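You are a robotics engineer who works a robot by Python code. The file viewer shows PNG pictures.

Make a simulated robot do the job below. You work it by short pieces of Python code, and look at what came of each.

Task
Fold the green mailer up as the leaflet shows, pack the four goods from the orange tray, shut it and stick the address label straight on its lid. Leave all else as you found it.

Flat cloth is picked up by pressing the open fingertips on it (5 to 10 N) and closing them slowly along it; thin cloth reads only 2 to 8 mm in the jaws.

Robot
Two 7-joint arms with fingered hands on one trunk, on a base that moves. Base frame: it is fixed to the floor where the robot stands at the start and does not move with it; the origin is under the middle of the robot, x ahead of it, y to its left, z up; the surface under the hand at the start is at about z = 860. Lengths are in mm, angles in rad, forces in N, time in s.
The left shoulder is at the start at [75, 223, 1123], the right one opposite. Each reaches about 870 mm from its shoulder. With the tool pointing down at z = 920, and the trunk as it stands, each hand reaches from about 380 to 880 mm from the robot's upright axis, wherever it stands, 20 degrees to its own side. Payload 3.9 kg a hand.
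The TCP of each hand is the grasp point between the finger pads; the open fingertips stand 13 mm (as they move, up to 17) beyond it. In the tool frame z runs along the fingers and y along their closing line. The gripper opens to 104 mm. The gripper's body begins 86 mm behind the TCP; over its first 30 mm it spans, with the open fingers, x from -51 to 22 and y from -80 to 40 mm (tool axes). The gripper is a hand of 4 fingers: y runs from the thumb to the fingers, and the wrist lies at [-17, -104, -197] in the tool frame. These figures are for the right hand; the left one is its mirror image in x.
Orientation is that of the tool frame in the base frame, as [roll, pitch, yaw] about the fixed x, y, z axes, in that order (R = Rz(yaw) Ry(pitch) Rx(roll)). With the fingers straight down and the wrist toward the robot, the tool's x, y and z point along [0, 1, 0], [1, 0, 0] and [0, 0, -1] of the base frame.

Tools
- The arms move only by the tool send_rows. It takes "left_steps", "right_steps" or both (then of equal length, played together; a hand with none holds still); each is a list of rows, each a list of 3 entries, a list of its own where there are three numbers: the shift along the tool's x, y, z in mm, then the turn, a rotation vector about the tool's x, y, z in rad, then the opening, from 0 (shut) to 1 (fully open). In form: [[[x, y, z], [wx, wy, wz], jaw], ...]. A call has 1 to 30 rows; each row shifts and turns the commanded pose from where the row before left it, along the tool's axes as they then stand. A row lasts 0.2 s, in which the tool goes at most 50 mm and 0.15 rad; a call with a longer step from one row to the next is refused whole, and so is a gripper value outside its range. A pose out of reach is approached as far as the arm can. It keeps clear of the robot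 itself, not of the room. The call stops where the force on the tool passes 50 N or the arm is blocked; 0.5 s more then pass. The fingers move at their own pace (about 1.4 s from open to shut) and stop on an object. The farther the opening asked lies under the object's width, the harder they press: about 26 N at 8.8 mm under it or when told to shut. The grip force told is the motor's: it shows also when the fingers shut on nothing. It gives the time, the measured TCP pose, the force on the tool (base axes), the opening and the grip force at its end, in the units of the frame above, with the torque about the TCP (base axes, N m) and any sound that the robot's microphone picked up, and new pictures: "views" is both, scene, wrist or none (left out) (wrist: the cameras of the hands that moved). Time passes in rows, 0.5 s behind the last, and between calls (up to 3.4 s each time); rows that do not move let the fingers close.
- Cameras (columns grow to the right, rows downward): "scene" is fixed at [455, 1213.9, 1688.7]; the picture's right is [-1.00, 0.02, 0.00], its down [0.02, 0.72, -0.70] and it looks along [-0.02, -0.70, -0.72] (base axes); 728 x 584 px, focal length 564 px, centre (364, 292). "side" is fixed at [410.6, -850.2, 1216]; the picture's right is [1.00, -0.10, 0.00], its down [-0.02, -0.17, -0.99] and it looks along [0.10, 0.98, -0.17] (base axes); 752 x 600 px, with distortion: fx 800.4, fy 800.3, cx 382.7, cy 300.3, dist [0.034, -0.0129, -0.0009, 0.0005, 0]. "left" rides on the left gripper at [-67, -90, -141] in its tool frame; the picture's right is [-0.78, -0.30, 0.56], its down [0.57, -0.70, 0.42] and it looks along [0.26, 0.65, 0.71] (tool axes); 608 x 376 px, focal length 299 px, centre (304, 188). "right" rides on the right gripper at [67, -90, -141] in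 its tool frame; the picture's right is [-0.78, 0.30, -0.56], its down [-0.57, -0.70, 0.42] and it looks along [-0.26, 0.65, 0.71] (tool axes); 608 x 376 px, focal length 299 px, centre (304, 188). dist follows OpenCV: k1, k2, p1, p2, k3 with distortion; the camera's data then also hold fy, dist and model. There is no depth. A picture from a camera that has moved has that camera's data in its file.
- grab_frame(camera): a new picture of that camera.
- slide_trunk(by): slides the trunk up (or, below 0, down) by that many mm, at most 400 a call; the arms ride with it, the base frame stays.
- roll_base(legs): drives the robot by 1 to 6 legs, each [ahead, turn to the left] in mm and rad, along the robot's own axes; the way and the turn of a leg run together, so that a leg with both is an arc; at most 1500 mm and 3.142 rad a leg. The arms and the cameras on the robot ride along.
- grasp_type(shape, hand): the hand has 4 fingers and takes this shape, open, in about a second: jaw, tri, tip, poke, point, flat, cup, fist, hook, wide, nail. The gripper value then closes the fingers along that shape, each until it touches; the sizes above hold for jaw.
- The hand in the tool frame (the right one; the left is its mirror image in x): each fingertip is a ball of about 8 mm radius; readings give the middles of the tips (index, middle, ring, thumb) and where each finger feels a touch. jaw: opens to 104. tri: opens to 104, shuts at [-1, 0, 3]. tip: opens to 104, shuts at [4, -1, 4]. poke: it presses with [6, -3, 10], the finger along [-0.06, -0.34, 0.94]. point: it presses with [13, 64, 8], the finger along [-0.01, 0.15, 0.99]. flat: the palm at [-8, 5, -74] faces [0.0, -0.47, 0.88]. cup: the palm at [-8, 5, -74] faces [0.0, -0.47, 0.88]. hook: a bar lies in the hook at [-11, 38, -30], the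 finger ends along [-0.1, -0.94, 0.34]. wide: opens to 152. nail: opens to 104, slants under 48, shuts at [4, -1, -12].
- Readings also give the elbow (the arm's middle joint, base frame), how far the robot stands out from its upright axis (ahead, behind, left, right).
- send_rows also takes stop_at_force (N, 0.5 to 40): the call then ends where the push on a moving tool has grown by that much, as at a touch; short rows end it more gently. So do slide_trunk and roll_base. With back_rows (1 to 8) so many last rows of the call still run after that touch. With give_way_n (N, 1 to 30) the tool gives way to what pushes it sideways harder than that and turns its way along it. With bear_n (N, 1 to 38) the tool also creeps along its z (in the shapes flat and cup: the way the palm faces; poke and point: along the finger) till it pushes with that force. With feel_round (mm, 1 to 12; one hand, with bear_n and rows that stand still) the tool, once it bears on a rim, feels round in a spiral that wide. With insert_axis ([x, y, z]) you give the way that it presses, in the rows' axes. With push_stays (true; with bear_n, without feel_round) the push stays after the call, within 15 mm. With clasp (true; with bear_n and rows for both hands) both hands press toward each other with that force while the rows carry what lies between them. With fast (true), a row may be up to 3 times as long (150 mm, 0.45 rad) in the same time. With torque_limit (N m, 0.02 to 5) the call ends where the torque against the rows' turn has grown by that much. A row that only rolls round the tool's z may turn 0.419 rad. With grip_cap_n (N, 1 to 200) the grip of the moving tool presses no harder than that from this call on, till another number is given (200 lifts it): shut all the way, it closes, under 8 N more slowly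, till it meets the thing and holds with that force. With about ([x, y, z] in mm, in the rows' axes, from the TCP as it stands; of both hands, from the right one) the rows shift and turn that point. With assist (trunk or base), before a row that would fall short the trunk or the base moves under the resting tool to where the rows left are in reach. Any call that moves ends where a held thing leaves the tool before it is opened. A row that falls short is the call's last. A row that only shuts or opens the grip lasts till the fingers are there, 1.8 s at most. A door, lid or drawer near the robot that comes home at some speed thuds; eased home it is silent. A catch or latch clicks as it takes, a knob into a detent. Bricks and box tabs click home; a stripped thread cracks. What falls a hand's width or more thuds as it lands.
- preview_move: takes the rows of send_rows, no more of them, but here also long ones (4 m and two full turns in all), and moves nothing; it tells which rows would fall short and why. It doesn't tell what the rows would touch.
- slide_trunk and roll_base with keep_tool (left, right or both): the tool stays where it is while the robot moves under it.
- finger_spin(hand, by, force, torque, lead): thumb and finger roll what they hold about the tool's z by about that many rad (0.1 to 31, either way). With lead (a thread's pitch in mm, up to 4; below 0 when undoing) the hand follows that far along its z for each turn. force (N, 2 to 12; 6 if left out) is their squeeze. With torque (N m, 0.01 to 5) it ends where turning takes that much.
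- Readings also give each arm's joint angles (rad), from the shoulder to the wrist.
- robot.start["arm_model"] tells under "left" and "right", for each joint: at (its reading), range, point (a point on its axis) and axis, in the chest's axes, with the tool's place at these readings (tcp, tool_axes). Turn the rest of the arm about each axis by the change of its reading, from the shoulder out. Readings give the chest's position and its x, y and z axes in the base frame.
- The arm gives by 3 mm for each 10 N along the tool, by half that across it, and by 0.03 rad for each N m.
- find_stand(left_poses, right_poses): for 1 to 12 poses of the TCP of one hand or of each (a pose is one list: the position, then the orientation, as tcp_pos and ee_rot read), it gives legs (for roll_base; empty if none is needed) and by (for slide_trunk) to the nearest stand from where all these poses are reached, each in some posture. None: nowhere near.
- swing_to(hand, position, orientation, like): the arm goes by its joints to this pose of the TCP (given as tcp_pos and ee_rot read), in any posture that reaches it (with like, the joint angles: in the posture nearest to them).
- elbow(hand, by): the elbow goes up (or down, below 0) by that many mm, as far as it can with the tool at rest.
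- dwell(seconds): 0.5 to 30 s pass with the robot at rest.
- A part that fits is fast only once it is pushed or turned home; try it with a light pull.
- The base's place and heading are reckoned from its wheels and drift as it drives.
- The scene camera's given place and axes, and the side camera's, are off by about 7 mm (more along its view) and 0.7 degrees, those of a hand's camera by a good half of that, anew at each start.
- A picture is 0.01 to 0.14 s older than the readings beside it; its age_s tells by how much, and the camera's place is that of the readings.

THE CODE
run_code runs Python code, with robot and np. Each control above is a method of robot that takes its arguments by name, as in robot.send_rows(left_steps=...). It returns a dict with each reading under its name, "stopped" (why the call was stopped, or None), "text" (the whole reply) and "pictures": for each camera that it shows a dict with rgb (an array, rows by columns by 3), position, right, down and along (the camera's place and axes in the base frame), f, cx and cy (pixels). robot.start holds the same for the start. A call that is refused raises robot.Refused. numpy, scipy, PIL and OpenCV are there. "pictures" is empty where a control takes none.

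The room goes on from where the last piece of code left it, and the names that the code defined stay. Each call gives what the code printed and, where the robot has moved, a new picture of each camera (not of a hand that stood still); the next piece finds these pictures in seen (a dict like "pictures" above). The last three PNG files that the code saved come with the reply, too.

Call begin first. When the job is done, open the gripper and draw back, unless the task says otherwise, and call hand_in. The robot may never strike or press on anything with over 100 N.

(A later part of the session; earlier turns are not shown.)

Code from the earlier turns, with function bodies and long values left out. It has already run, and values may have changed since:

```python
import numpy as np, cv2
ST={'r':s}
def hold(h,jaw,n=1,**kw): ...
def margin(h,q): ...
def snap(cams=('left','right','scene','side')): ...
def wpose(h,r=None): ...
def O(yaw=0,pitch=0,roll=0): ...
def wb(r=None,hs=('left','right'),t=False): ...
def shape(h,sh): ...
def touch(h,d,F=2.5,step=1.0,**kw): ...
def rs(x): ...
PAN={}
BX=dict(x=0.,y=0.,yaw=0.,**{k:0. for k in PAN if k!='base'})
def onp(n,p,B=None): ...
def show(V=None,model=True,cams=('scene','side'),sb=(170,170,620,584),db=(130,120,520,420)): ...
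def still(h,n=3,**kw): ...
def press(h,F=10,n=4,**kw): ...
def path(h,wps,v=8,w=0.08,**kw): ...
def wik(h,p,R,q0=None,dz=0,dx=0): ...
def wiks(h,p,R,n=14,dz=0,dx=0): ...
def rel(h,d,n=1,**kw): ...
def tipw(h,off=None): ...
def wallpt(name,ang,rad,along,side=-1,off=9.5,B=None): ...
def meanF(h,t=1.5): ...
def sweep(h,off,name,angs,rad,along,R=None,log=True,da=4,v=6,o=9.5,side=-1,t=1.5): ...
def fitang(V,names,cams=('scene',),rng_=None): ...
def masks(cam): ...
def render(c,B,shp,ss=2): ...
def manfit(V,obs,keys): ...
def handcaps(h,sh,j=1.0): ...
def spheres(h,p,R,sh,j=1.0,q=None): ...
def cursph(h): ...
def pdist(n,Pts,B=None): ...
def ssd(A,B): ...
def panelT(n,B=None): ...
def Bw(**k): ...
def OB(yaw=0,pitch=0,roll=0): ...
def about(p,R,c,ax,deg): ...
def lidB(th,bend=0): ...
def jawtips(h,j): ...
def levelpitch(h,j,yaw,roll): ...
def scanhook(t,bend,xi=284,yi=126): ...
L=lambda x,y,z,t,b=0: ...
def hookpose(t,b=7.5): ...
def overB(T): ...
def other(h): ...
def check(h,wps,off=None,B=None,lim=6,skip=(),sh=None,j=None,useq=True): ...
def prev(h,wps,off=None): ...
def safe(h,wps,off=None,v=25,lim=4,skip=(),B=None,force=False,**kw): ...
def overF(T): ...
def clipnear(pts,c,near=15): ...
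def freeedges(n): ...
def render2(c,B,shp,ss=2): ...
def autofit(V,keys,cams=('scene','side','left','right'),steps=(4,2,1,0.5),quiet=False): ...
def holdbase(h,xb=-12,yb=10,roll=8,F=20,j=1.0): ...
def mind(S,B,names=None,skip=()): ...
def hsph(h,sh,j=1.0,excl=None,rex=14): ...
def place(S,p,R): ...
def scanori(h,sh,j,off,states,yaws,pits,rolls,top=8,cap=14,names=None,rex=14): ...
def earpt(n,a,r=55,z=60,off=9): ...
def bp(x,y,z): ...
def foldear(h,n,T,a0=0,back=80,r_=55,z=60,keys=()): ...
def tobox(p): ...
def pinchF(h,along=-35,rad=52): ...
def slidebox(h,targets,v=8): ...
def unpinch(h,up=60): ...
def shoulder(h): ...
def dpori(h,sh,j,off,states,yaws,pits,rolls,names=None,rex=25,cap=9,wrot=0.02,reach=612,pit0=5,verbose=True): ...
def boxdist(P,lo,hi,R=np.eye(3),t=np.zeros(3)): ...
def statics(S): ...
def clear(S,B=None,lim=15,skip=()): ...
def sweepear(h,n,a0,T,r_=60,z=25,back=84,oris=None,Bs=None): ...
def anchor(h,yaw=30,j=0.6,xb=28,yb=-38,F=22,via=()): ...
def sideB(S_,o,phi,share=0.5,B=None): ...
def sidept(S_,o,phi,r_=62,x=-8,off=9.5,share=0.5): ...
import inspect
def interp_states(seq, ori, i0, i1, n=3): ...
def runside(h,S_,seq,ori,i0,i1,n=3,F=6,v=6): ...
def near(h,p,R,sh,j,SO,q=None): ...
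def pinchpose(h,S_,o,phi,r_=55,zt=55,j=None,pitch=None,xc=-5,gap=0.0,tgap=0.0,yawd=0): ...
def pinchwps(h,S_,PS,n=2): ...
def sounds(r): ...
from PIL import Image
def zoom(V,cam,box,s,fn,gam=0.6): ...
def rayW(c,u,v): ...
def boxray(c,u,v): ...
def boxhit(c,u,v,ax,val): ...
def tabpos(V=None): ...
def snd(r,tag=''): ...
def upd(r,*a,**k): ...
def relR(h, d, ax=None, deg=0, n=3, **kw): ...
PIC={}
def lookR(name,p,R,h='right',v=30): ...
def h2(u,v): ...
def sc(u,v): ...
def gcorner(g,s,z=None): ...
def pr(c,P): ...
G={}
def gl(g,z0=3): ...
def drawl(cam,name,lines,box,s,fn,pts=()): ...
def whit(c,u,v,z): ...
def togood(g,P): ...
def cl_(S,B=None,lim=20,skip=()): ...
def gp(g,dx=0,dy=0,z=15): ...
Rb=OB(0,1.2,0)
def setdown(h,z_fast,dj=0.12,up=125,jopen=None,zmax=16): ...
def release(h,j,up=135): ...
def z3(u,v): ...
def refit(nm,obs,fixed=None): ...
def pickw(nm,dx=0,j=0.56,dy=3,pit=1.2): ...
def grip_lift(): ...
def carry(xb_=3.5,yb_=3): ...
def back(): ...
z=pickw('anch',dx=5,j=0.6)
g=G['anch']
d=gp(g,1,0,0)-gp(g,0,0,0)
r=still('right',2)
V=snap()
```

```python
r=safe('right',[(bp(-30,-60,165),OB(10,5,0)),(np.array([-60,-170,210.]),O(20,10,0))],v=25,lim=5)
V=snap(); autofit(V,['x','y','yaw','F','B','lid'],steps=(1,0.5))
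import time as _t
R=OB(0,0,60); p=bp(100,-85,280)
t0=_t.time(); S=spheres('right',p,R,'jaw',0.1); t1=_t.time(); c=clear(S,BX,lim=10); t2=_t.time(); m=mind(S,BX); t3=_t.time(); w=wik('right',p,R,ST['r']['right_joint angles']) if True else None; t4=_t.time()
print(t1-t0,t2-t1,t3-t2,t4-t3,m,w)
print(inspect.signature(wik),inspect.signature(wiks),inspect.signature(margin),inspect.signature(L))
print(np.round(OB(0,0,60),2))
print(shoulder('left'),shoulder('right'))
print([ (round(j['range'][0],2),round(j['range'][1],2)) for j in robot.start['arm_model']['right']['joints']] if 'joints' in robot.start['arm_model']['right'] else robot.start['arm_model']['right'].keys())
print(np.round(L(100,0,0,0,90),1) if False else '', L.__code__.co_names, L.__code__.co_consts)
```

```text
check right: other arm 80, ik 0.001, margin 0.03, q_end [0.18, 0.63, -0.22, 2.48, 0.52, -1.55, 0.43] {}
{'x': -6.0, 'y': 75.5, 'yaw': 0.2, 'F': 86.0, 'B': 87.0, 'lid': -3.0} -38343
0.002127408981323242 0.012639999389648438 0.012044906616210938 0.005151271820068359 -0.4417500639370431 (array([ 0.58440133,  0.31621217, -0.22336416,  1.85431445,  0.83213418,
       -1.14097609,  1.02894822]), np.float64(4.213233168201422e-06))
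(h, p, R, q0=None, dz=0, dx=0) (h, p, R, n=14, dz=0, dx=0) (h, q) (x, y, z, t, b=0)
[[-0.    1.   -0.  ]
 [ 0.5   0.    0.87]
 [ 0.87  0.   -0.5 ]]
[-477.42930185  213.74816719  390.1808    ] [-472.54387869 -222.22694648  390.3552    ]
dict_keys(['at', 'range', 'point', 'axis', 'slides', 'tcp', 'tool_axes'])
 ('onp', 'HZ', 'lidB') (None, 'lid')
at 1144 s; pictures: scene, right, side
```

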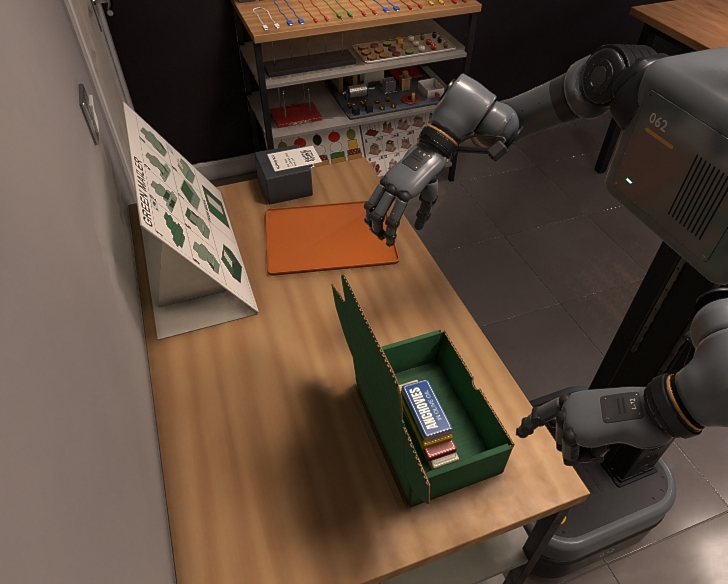

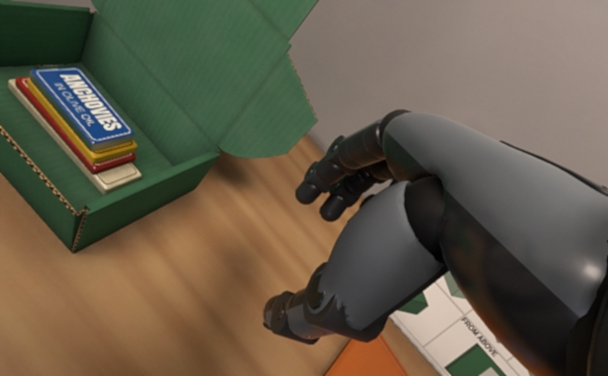

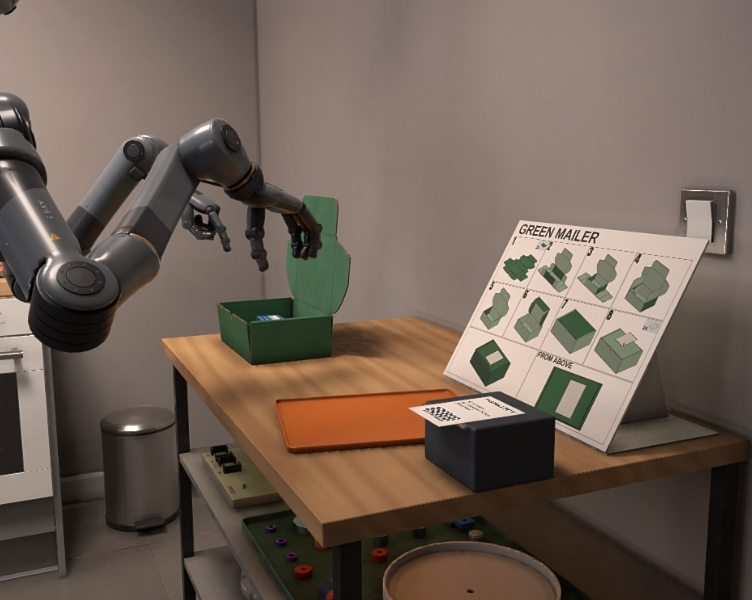

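```python
import inspect
names=['wpose','tips','wb','O','OB','upd','go','go2','rel','rel2','relR','path','tpath','tipw','touch','press','still','hold','shape','meanF','wswing','wik','wiks','margin','about','check','prev','safe','anchor','jawtips','pinchF','slidebox','unpinch','dpori','interp_states','near','cl_','setdown','release','lookR','Bw','panelT','onp','bp','tobox','spheres','cursph','clear','mind','shoulder','snap','camW','autofit','show','zoom','drawl','rayW','whit','boxhit','pr','tri','planeview']
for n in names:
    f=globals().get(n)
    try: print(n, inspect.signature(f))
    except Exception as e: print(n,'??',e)
print(BX)
print({k:v for k,v in PAN.items()})
V=snap()
print(V.keys())
show(V)
```

```text
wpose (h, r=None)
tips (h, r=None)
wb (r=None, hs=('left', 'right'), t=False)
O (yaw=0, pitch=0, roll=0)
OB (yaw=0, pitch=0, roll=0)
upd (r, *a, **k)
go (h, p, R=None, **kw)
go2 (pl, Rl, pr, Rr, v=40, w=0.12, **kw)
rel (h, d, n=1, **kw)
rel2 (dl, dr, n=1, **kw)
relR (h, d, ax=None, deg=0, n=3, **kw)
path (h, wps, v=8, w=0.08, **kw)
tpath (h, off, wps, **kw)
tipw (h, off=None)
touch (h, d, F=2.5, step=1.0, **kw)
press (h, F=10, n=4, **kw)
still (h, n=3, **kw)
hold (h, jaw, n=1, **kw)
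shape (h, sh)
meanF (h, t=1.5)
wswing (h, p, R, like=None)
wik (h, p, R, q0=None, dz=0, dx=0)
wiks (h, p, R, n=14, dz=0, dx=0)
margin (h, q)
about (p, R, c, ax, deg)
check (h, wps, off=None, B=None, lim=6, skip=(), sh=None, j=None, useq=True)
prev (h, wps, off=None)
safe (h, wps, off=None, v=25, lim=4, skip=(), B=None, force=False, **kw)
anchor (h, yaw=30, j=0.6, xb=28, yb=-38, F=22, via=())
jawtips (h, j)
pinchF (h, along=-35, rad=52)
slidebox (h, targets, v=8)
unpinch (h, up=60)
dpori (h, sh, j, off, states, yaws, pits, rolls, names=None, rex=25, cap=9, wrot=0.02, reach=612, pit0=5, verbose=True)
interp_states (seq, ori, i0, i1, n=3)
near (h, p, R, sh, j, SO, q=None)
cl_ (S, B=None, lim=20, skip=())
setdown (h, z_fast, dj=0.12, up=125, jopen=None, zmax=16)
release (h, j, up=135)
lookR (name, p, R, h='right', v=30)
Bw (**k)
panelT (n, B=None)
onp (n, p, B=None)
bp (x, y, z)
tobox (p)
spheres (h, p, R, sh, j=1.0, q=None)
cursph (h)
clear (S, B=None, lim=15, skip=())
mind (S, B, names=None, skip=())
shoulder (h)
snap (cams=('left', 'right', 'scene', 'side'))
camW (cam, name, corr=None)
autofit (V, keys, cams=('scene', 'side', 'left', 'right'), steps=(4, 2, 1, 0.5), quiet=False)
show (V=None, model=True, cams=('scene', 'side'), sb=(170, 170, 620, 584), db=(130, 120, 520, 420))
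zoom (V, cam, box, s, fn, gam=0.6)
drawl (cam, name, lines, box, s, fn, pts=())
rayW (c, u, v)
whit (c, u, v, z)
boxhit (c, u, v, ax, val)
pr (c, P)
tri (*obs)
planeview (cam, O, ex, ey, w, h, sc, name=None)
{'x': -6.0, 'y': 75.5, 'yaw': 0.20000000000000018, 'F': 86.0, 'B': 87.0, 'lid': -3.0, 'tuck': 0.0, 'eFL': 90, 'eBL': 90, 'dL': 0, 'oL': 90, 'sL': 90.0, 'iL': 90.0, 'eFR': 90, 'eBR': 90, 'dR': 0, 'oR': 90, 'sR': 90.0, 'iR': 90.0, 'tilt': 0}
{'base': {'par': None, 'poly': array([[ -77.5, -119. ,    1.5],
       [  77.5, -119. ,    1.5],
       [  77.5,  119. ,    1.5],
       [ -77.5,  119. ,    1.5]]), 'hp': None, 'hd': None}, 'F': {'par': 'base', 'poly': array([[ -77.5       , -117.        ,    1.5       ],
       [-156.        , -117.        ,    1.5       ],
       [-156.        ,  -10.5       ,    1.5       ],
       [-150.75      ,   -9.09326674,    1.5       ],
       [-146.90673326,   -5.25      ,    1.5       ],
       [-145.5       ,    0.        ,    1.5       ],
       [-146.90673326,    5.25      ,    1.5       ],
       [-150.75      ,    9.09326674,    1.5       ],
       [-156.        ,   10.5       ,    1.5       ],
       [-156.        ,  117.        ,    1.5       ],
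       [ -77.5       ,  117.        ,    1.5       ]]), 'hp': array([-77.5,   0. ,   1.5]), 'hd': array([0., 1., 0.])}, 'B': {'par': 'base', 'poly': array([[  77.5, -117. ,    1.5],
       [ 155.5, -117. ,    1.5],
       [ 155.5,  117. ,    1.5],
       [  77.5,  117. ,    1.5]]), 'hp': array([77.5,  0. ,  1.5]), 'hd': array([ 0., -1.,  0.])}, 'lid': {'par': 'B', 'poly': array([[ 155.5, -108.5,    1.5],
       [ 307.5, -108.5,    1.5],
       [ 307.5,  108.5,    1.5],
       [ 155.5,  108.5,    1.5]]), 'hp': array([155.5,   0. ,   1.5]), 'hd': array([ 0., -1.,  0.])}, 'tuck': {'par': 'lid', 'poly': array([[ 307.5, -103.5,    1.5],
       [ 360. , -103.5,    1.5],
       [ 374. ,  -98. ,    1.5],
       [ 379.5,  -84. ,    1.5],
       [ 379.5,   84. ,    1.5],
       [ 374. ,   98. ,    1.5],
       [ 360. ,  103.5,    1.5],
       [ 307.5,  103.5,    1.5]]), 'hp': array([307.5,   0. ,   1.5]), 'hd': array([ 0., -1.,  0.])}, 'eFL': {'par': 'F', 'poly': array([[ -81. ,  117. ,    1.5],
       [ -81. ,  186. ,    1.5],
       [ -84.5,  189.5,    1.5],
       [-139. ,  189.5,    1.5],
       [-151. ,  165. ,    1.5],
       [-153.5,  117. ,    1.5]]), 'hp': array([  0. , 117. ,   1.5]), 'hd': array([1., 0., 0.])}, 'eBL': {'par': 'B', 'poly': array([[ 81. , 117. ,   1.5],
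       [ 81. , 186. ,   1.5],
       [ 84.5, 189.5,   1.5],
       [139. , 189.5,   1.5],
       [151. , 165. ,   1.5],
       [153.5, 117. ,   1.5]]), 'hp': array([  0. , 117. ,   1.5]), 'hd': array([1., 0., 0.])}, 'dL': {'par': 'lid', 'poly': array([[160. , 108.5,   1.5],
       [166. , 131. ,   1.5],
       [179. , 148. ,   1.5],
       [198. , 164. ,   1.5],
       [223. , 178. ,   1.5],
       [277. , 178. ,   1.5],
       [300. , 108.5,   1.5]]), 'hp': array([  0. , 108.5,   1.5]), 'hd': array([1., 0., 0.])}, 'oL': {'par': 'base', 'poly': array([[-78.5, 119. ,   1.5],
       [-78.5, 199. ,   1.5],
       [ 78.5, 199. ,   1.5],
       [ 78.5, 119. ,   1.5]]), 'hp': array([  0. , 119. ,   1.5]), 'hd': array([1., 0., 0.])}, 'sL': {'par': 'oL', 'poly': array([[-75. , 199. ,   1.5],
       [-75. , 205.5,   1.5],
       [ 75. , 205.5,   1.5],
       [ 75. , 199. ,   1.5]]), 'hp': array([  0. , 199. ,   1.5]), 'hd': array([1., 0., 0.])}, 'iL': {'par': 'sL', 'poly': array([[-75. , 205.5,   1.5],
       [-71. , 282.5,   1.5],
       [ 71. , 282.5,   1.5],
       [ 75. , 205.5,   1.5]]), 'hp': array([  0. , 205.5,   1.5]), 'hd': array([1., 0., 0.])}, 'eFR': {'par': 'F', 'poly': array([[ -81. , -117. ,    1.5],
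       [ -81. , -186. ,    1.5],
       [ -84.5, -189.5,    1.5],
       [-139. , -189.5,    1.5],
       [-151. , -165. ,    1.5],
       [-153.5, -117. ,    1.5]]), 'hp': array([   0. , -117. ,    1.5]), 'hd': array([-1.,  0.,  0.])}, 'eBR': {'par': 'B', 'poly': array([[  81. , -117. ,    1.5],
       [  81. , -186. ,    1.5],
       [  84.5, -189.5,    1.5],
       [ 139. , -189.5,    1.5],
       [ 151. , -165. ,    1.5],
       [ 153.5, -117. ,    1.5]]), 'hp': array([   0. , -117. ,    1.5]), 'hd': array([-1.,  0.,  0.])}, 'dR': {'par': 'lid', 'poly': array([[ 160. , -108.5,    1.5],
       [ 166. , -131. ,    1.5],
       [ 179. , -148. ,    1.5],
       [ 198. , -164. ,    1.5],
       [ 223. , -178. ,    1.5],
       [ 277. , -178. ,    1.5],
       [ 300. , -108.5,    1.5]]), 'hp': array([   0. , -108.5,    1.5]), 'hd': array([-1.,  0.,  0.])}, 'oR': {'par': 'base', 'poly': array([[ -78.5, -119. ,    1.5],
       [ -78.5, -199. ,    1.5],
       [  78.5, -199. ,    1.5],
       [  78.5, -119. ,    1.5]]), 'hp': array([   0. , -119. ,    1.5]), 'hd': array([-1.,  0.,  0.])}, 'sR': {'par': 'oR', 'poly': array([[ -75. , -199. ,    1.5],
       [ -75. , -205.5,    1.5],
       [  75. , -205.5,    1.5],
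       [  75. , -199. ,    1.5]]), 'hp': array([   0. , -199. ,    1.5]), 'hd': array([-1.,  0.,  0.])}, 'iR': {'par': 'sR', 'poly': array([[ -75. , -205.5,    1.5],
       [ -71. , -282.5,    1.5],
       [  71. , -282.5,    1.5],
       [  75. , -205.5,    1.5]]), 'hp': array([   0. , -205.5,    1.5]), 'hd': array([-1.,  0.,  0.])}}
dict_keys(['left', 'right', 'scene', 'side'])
at 1144 s; pictures: a.png, b.png
```

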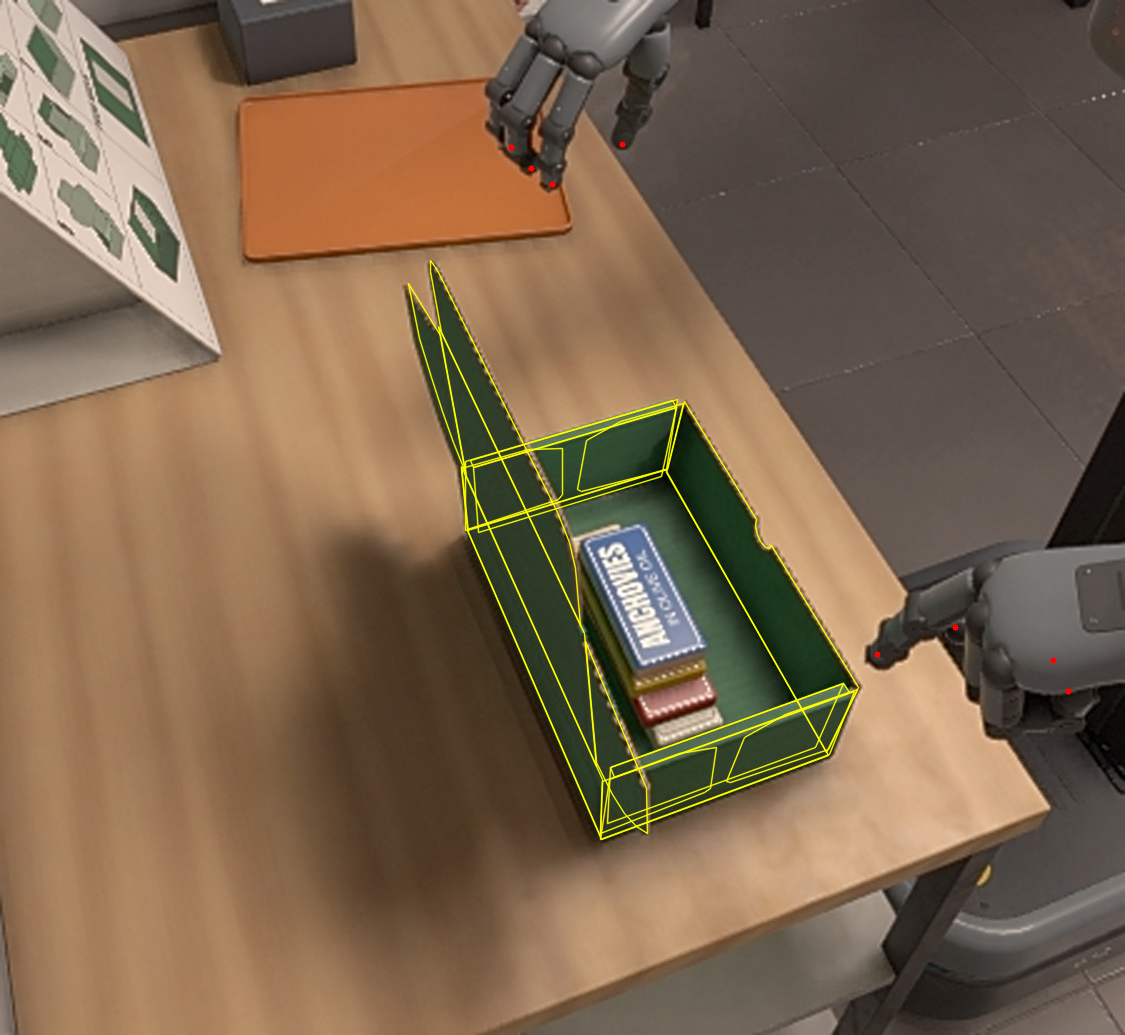

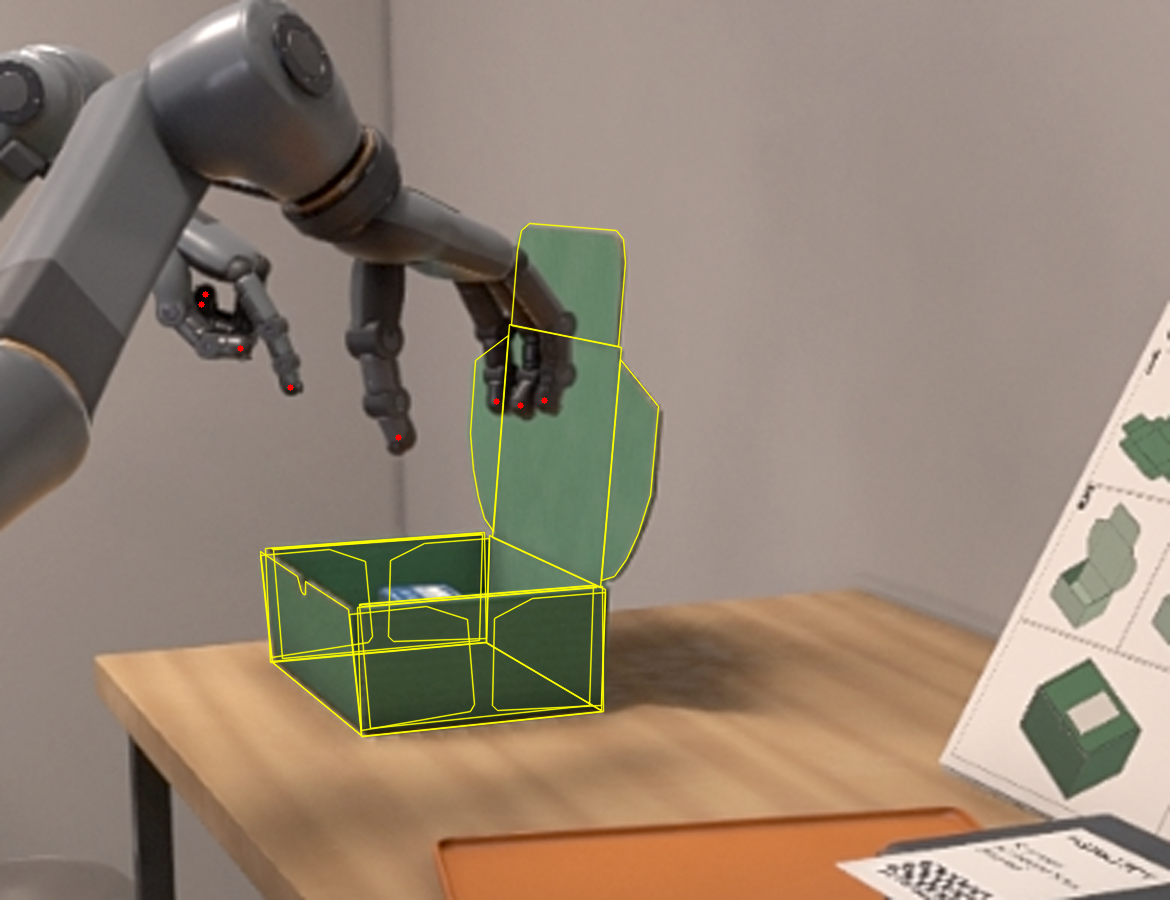

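```python
np.set_printoptions(precision=2,suppress=True,linewidth=160)
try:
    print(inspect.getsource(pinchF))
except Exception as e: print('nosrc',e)
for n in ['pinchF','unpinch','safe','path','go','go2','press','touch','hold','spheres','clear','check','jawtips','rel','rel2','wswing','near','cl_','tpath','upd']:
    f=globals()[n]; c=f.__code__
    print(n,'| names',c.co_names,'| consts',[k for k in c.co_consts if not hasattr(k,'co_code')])
print(O(0,0,0)); print(O(30,0,0)); print(O(0,30,0)); print(O(0,0,30))
print(jawtips('right',0),jawtips('right',0.5),jawtips('right',1))
wb(t=True)
print(ST['r'].keys())
print(ST['r']['text'])
```

```text
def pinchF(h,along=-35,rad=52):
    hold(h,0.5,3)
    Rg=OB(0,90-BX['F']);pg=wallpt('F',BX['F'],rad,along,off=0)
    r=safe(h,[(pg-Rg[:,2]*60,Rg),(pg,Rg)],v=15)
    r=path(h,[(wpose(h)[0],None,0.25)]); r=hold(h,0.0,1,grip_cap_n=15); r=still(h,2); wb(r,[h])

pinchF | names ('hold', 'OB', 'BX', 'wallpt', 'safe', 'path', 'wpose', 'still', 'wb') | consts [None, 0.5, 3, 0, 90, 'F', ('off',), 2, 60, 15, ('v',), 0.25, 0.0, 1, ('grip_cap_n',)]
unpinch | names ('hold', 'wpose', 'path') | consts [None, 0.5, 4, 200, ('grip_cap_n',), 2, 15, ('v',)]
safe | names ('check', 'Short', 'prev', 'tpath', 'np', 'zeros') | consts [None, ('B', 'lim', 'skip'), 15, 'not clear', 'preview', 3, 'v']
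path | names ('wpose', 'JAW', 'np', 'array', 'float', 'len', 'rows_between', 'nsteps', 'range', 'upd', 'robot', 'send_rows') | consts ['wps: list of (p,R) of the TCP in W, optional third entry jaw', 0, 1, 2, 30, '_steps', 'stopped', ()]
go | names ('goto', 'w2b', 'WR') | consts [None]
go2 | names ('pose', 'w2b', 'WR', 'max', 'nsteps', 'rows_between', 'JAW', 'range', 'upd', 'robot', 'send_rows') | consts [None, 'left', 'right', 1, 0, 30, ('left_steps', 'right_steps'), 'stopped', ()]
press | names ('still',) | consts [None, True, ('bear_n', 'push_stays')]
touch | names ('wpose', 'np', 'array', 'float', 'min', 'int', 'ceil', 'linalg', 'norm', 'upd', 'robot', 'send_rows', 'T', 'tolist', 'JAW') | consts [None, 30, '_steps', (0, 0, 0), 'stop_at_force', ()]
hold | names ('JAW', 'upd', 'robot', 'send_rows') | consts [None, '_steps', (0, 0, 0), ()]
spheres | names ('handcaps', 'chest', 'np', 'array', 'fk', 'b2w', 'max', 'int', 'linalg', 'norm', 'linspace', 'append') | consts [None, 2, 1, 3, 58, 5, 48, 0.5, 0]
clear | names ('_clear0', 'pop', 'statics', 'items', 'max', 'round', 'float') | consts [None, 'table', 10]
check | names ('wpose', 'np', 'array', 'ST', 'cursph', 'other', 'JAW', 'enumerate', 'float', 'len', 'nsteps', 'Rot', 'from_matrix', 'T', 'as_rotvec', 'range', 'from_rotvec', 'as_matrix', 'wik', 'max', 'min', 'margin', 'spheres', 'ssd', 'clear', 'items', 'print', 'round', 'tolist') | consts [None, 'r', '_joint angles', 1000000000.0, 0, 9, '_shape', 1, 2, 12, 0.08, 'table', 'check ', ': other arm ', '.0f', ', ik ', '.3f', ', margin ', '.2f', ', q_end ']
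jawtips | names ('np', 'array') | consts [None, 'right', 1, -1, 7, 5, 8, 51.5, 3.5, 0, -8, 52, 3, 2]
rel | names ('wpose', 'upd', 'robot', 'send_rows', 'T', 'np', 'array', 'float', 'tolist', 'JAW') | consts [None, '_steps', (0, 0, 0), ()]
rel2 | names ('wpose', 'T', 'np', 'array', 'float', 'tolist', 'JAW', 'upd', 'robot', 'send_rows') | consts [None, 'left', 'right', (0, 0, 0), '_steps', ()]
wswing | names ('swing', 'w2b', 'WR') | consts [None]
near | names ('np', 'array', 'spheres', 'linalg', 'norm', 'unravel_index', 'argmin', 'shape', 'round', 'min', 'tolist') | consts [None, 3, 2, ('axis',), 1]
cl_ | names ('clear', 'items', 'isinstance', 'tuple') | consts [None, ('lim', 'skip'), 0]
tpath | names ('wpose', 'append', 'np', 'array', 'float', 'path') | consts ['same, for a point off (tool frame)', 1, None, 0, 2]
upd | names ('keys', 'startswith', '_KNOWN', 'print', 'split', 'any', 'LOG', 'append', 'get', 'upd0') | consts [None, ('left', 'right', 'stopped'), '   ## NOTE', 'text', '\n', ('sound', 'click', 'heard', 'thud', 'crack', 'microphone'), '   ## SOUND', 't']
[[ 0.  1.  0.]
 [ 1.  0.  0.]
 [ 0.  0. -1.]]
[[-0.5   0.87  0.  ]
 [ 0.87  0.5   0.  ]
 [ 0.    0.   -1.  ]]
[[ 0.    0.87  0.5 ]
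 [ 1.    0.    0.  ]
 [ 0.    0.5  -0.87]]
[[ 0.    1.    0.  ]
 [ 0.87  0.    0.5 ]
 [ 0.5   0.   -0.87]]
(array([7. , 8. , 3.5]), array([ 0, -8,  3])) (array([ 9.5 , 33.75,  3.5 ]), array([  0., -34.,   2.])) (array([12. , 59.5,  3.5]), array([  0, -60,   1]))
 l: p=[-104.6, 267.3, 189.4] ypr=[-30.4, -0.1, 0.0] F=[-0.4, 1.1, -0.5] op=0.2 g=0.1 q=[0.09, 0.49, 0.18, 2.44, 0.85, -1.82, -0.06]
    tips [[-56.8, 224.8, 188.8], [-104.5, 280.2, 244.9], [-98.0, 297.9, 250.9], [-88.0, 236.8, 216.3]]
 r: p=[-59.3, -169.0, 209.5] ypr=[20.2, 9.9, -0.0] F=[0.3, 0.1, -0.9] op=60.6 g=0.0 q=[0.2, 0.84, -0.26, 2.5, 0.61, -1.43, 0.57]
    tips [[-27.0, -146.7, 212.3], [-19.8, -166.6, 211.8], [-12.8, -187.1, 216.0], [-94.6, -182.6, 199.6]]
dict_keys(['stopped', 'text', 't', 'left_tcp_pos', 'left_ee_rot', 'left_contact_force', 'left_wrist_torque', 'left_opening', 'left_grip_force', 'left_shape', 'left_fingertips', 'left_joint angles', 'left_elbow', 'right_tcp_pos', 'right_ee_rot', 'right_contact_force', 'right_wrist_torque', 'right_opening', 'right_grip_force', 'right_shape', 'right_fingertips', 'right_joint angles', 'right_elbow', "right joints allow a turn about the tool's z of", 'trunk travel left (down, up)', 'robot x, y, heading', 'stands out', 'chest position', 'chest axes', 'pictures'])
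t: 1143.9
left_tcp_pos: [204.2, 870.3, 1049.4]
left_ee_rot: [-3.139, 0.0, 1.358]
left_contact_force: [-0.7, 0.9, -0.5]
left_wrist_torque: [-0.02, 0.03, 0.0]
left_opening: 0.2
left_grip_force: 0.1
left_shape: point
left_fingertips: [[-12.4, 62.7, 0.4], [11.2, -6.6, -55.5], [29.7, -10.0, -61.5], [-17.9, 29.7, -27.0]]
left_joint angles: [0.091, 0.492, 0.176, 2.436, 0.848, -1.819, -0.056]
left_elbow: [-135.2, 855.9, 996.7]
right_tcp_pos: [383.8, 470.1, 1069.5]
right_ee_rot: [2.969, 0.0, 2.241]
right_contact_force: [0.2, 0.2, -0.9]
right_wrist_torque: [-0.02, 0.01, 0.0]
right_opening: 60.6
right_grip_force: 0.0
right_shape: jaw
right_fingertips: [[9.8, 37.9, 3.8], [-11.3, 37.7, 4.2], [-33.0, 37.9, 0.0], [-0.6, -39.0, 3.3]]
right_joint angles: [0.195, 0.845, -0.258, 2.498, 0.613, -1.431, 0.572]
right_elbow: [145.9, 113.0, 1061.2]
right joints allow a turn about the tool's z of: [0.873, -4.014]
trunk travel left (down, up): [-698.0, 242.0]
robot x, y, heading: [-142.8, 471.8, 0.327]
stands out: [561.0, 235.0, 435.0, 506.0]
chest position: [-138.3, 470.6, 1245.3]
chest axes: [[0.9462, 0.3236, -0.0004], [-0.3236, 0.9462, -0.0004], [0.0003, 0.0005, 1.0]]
at 1144 s; pictures: none, as the robot has not moved
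```

```python
def tuckpose(h,Rloc,r,Yg,B):
    Rt,t=panelT('tuck',B)
    return onp('tuck',[307.5+r,Yg,1.5],B)-(Rt@Rloc)@np.array([0,0,3.]),Rt@Rloc
Rt0=panelT('tuck')[0]
seqT=[(-3,0),(3,3),(7,10),(7,25),(7,45),(7,70),(7,95)]
for roll in (45,60,75,90):
  for r_,Yg in ((50,-85),):
    R0=OB(0,-6,0)@O(0,0,0).T@O(0,0,roll)
    Rloc=Rt0.T@R0
    q=np.array(ST['r']['right_joint angles'])
    print('roll',roll)
    for lid,tk in seqT:
        B=Bw(lid=lid,tuck=tk);p,R=tuckpose('right',Rloc,r_,Yg,B)
        q,e=wik('right',p,R,q)
        S=spheres('right',p,R,'jaw',0.0,q)
        print('  ',lid,tk,np.round(p),round(e,3),round(margin('right',q),2),q,cl_(S,B,25,skip=('tuck',)))
print(Rt0)
```

```text
roll 45
   -3 0 [ 97. -11. 282.] 0.0 0.63 [ 0.77  0.39 -0.31  1.78  0.82 -1.38  1.09] {'lid': 21}
   3 3 [ 73. -11. 283.] 0.0 0.56 [ 0.64  0.41 -0.33  1.95  0.7  -1.29  1.08] {'lid': 21}
   7 10 [ 53. -11. 282.] 0.0 0.42 [ 0.5   0.42 -0.37  2.09  0.55 -1.13  1.03] {'lid': 22}
   7 25 [ 40. -11. 277.] 0.001 0.35 [ 0.34  0.41 -0.43  2.17  0.34 -0.86  0.93] {'lid': 21}
   7 45 [ 26. -12. 265.] 0.0 0.37 [ 0.14  0.37 -0.48  2.15  0.11 -0.42  0.78] {'lid': 21}
   7 70 [ 15. -12. 245.] 0.0 0.56 [ 0.03  0.3  -0.5   1.95 -0.04  0.2   0.56] {'lid': 20}
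   7 95 [ 14. -12. 223.] 0.0 0.65 [ 0.12  0.25 -0.51  1.6  -0.07  0.81  0.33] {'lid': 20, 'dR': 22}
roll 60
   -3 0 [ 97. -12. 282.] 0.0 0.7 [ 0.63  0.32 -0.21  1.81  0.88 -1.22  1.09] {'lid': 17}
   3 3 [ 73. -12. 283.] 0.0 0.56 [ 0.51  0.32 -0.23  1.96  0.8  -1.12  1.03] {'lid': 17}
   7 10 [ 53. -12. 281.] 0.0 0.44 [ 0.39  0.32 -0.26  2.07  0.73 -0.97  0.91] {'lid': 17}
   7 25 [ 40. -12. 276.] 0.0 0.39 [ 0.26  0.32 -0.3   2.12  0.71 -0.71  0.69] {'lid': 17}
   7 45 [ 26. -12. 265.] 0.0 0.39 [ 0.17  0.47 -0.4   2.12  0.88 -0.27  0.33] {'lid': 16, 'dR': 24}
   7 70 [ 16. -12. 245.] 0.0 0.54 [ 0.41  0.88 -0.86  1.97  0.99  0.54  0.13] {'lid': 16, 'dR': 22}
   7 95 [ 14. -12. 223.] 0.0 0.89 [ 0.56  0.78 -1.07  1.62  0.67  1.04  0.1 ] {'lid': 16, 'dR': 20}
roll 75
   -3 0 [ 97. -12. 281.] 0.0 0.63 [ 0.52  0.23 -0.13  1.82  0.96 -1.07  1.05] {'lid': 14}
   3 3 [ 73. -12. 282.] 0.0 0.58 [ 0.41  0.22 -0.14  1.94  0.95 -0.98  0.93] {'lid': 14}
   7 10 [ 53. -12. 280.] 0.0 0.5 [ 0.31  0.22 -0.16  2.01  0.99 -0.85  0.73] {'lid': 14}
   7 25 [ 41. -12. 275.] 0.0 0.48 [ 0.24  0.25 -0.17  2.03  1.18 -0.67  0.36] {'lid': 14}
   7 45 [ 27. -12. 264.] 0.0 0.54 [ 0.19  0.27 -0.14  1.97  1.72 -0.6  -0.39] {'lid': 14, 'dR': 25}
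   7 70 [ 16. -12. 245.] 0.0 0.47 [ 0.2   0.07  0.04  1.75  2.06 -0.98 -1.15] {'lid': 13, 'dR': 23}
   7 95 [ 15. -12. 223.] 0.0 0.4 [ 0.35  0.    0.17  1.44  2.19 -1.38 -1.66] {'lid': 13, 'dR': 20}
roll 90
   -3 0 [ 97. -12. 280.] 0.0 0.53 [ 0.43  0.13 -0.06  1.81  1.09 -0.93  0.98] {'lid': 13}
   3 3 [ 73. -12. 281.] 0.0 0.52 [ 0.34  0.12 -0.07  1.89  1.16 -0.86  0.8 ] {'lid': 13}
   7 10 [ 53. -12. 280.] 0.001 0.52 [ 0.27  0.12 -0.07  1.92  1.31 -0.8   0.51] {'lid': 13}
   7 25 [ 41. -12. 275.] 0.0 0.5 [ 0.25  0.1  -0.02  1.87  1.6  -0.8   0.05] {'lid': 13}
   7 45 [ 28. -12. 264.] 0.0 0.42 [ 0.27  0.02  0.09  1.74  1.88 -0.99 -0.52] {'lid': 13}
   7 70 [ 17. -12. 245.] 0.0 0.37 [ 0.38 -0.03  0.21  1.49  2.07 -1.32 -1.06] {'lid': 12, 'dR': 18}
   7 95 [ 16. -12. 223.] 0.0 0.35 [ 0.55 -0.    0.29  1.19  2.13 -1.66 -1.53] {'lid': 12, 'dR': 7}
[[ 0.1  -0.   -0.99]
 [ 0.    1.   -0.  ]
 [ 0.99  0.    0.1 ]]
at 1144 s; pictures: none, as the robot has not moved
```

```python
r=shape('left','jaw'); r=hold('left',0.5,4)
Rg=OB(0,90-BX['F']);pg=wallpt('F',BX['F'],55,-30,off=0)
print(pg)
r=safe('left',[(np.array([-90,200,185.]),O(-15,2,0)),(pg-Rg[:,2]*75,Rg)],v=25)
wb(t=True)
V=show(cams=('scene','side'))
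```

```text
[-87.23  45.22  56.37]
check left: other arm 95, ik 0.001, margin 0.03, q_end [0.24, 0.26, -0.78, 2.26, -0.2, -1.76, 0.82] {}
 l: p=[-93.7, 46.5, 131.1] ypr=[0.0, 3.9, 0.1] F=[0.0, 0.1, 0.0] op=51.0 g=0.1 q=[0.25, 0.28, -0.78, 2.26, -0.18, -1.76, 0.83]
    tips [[-60.5, 36.4, 129.5], [-59.7, 57.1, 129.5], [-59.5, 78.2, 133.3], [-127.6, 46.3, 125.5]]
 r: p=[-59.6, -169.0, 209.6] ypr=[20.2, 9.9, -0.1] F=[0.1, 0.1, 0.0] op=60.6 g=0.1 q=[0.2, 0.84, -0.26, 2.5, 0.61, -1.43, 0.57]
    tips [[-27.3, -146.7, 212.4], [-20.2, -166.6, 211.9], [-13.2, -187.1, 216.1], [-94.9, -182.6, 199.7]]
at 1150 s; pictures: scene, left, side, a.png, b.png
```

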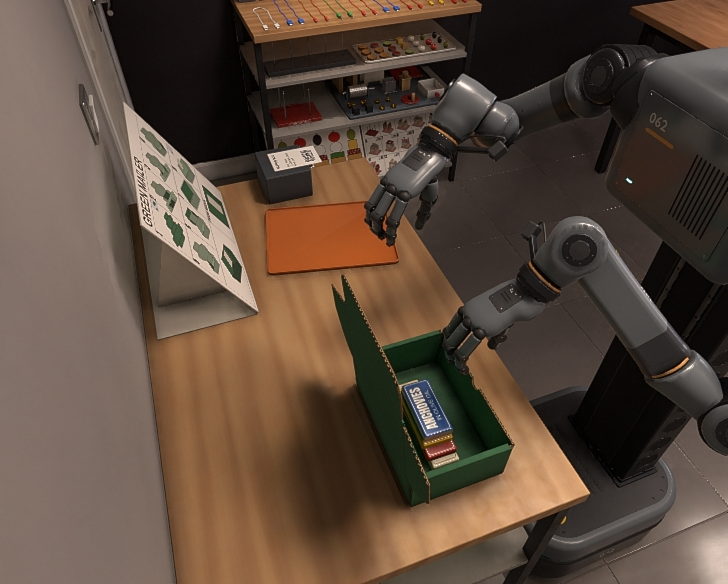

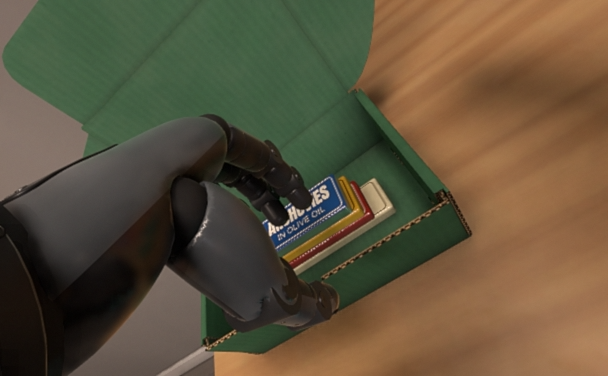

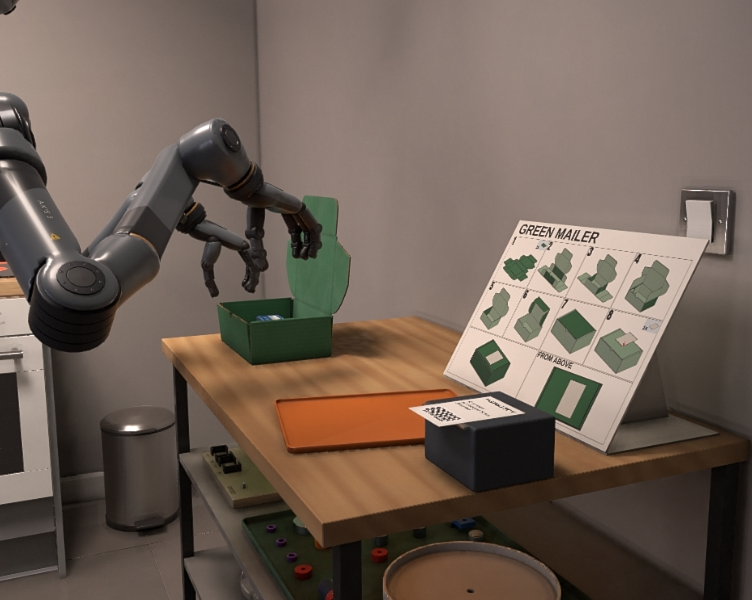

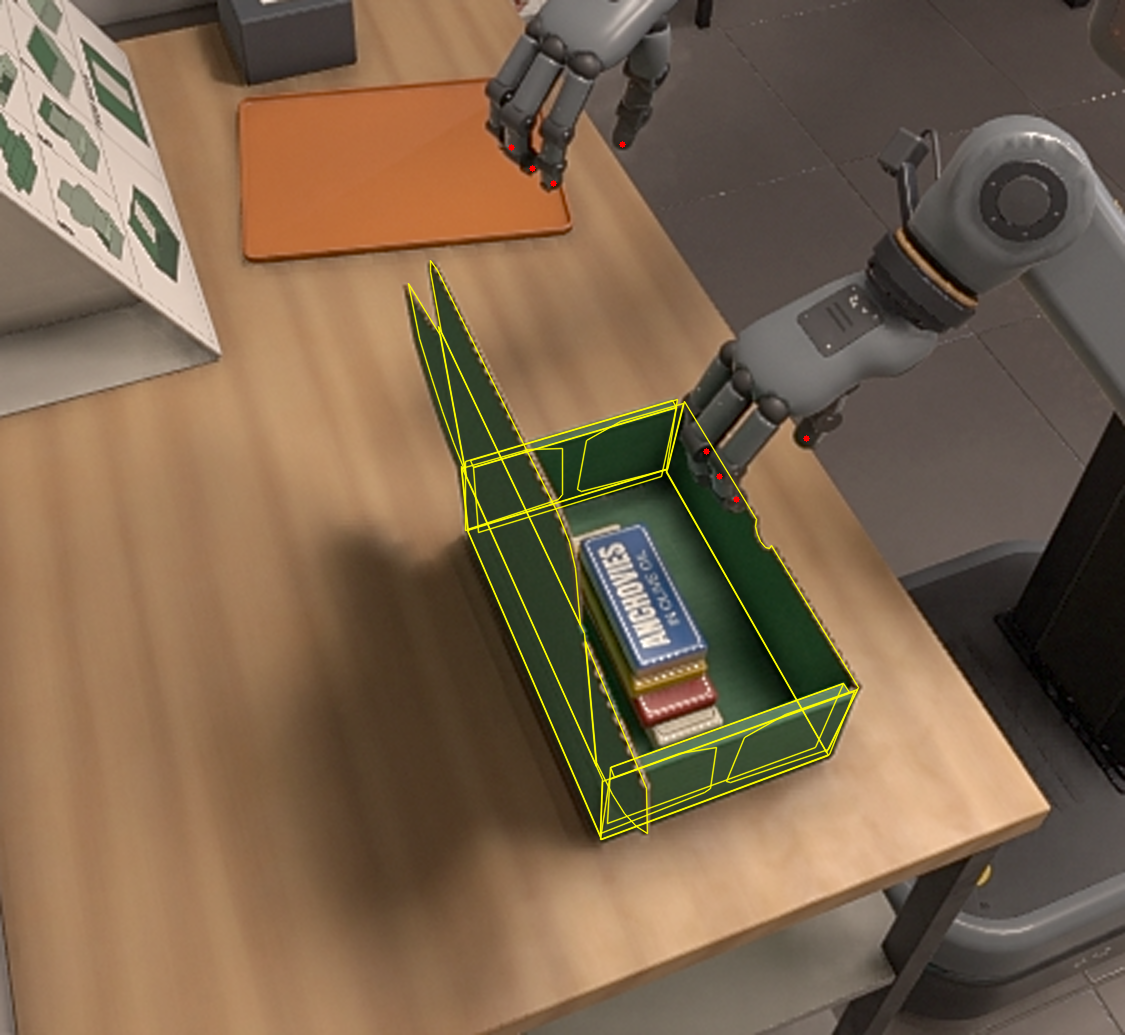

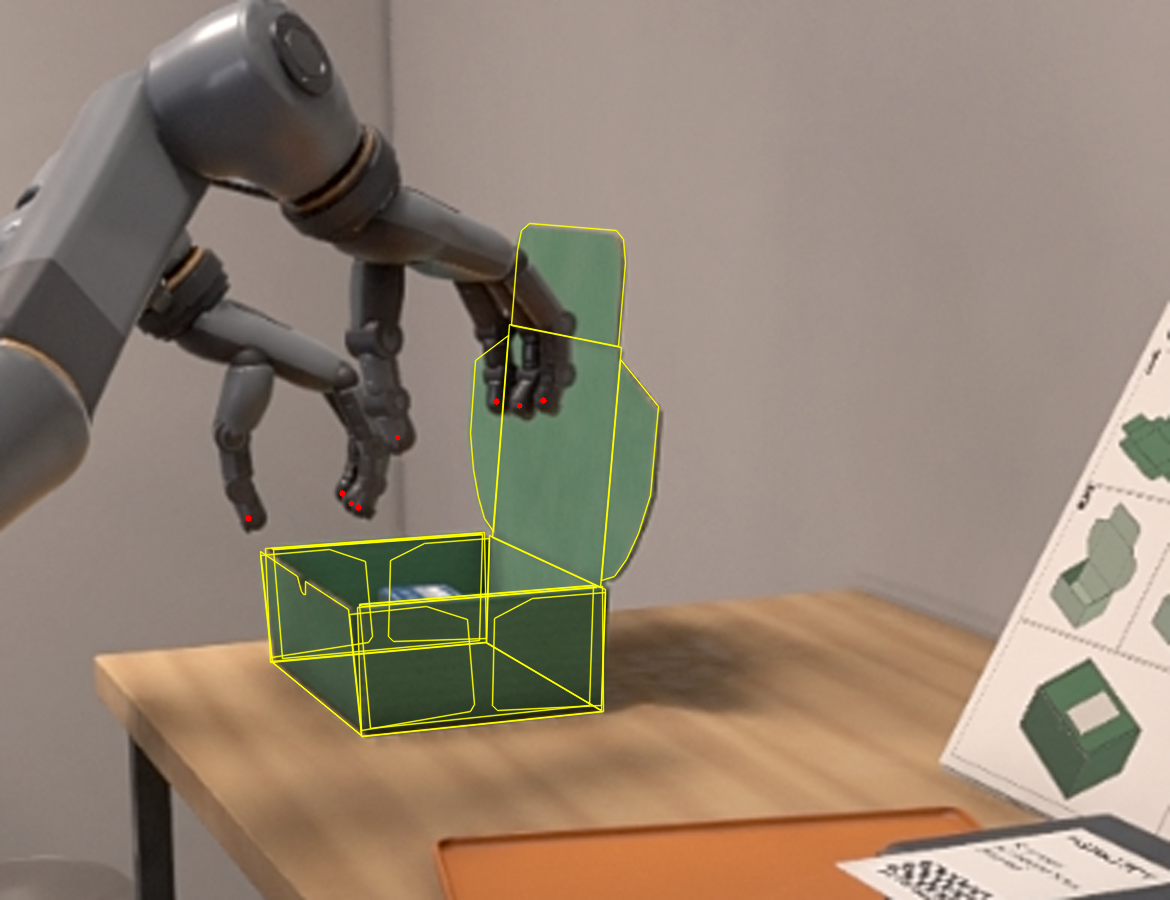

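```python
r=safe('left',[(pg,Rg)],v=15)
r=path('left',[(wpose('left')[0],None,0.25)]); r=hold('left',0.0,1,grip_cap_n=22); r=still('left',2); wb(r,['left'])
r=press('left',6,4); wb(r,['left'])
h='right'
R0=OB(0,-6,0)@O(0,0,0).T@O(0,0,50); RlocT=panelT('tuck')[0].T@R0
pT,RT=tuckpose(h,RlocT,52,-76,BX)
r=hold(h,0.45,3,grip_cap_n=200)
r=safe(h,[(np.array([0,-150,290.]),O(10,3,25)),(pT-RT[:,2]*70,RT)],v=25)
wb(t=True)
V=show(cams=('scene','side'),db=(130,100,520,400))
```

```text
check left: other arm 101, ik 0.001, margin 0.26, q_end [0.14, 0.34, -0.84, 2.14, -0.23, -1.53, 0.91] {}
 l: p=[-85.3, 43.8, 55.9] ypr=[0.5, 3.9, -0.1] F=[0.8, -0.2, 0.5] op=0.2 g=21.9 q=[0.14, 0.33, -0.83, 2.14, -0.23, -1.53, 0.9]
   | left_mean force: [0.68, 0.15, 0.21]
   | left_touch: [[-7.0, -0.1, 4.6], [11.3, -0.4, 3.8], [29.9, -0.2, 1.5], [-0.8, -2.6, 2.7]]
   | right_mean force: [-0.29, 0.05, 0.28]
 l: p=[-85.1, 43.7, 55.5] ypr=[0.4, 4.3, -0.2] F=[-0.0, 0.5, 4.9] op=0.2 g=21.6 q=[0.14, 0.33, -0.83, 2.13, -0.24, -1.52, 0.9]
   | left_mean force: [-0.44, 0.75, 4.95]
   | left_touch: [[-6.8, 0.2, 4.2], [11.0, -0.3, 3.3], [29.5, 0.0, 0.6], [-0.2, -3.6, 2.2]]
   | right_mean force: [-0.21, -0.05, -0.07]
check right: other arm 154, ik 0.001, margin 0.04, q_end [0.79, 0.45, -0.17, 1.78, 0.95, -1.42, 1.07] {}
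 l: p=[-85.1, 43.7, 55.5] ypr=[0.2, 4.4, -0.2] F=[0.0, 0.7, 5.1] op=0.2 g=22.3 q=[0.14, 0.33, -0.83, 2.13, -0.24, -1.52, 0.9]
    tips [[-80.9, 36.5, 51.5], [-80.2, 54.4, 51.3], [-80.7, 73.7, 56.0], [-94.1, 43.9, 52.4]]
 r: p=[104.5, -56.3, 328.0] ypr=[0.2, -6.1, 49.8] F=[0.9, -0.1, 0.3] op=48.0 g=0.0 q=[0.79, 0.46, -0.18, 1.77, 0.96, -1.41, 1.07]
    tips [[136.1, -46.5, 330.4], [134.8, -60.3, 314.0], [134.6, -77.0, 299.8], [73.1, -54.0, 329.0]]
   | left_touch: [[-7.0, -0.1, 4.7], [10.7, 0.4, 3.7], [29.4, 0.0, 0.5], [-0.2, -3.2, 1.3]]
at 1161 s; pictures: scene, right, left, side, a.png, b.png
```

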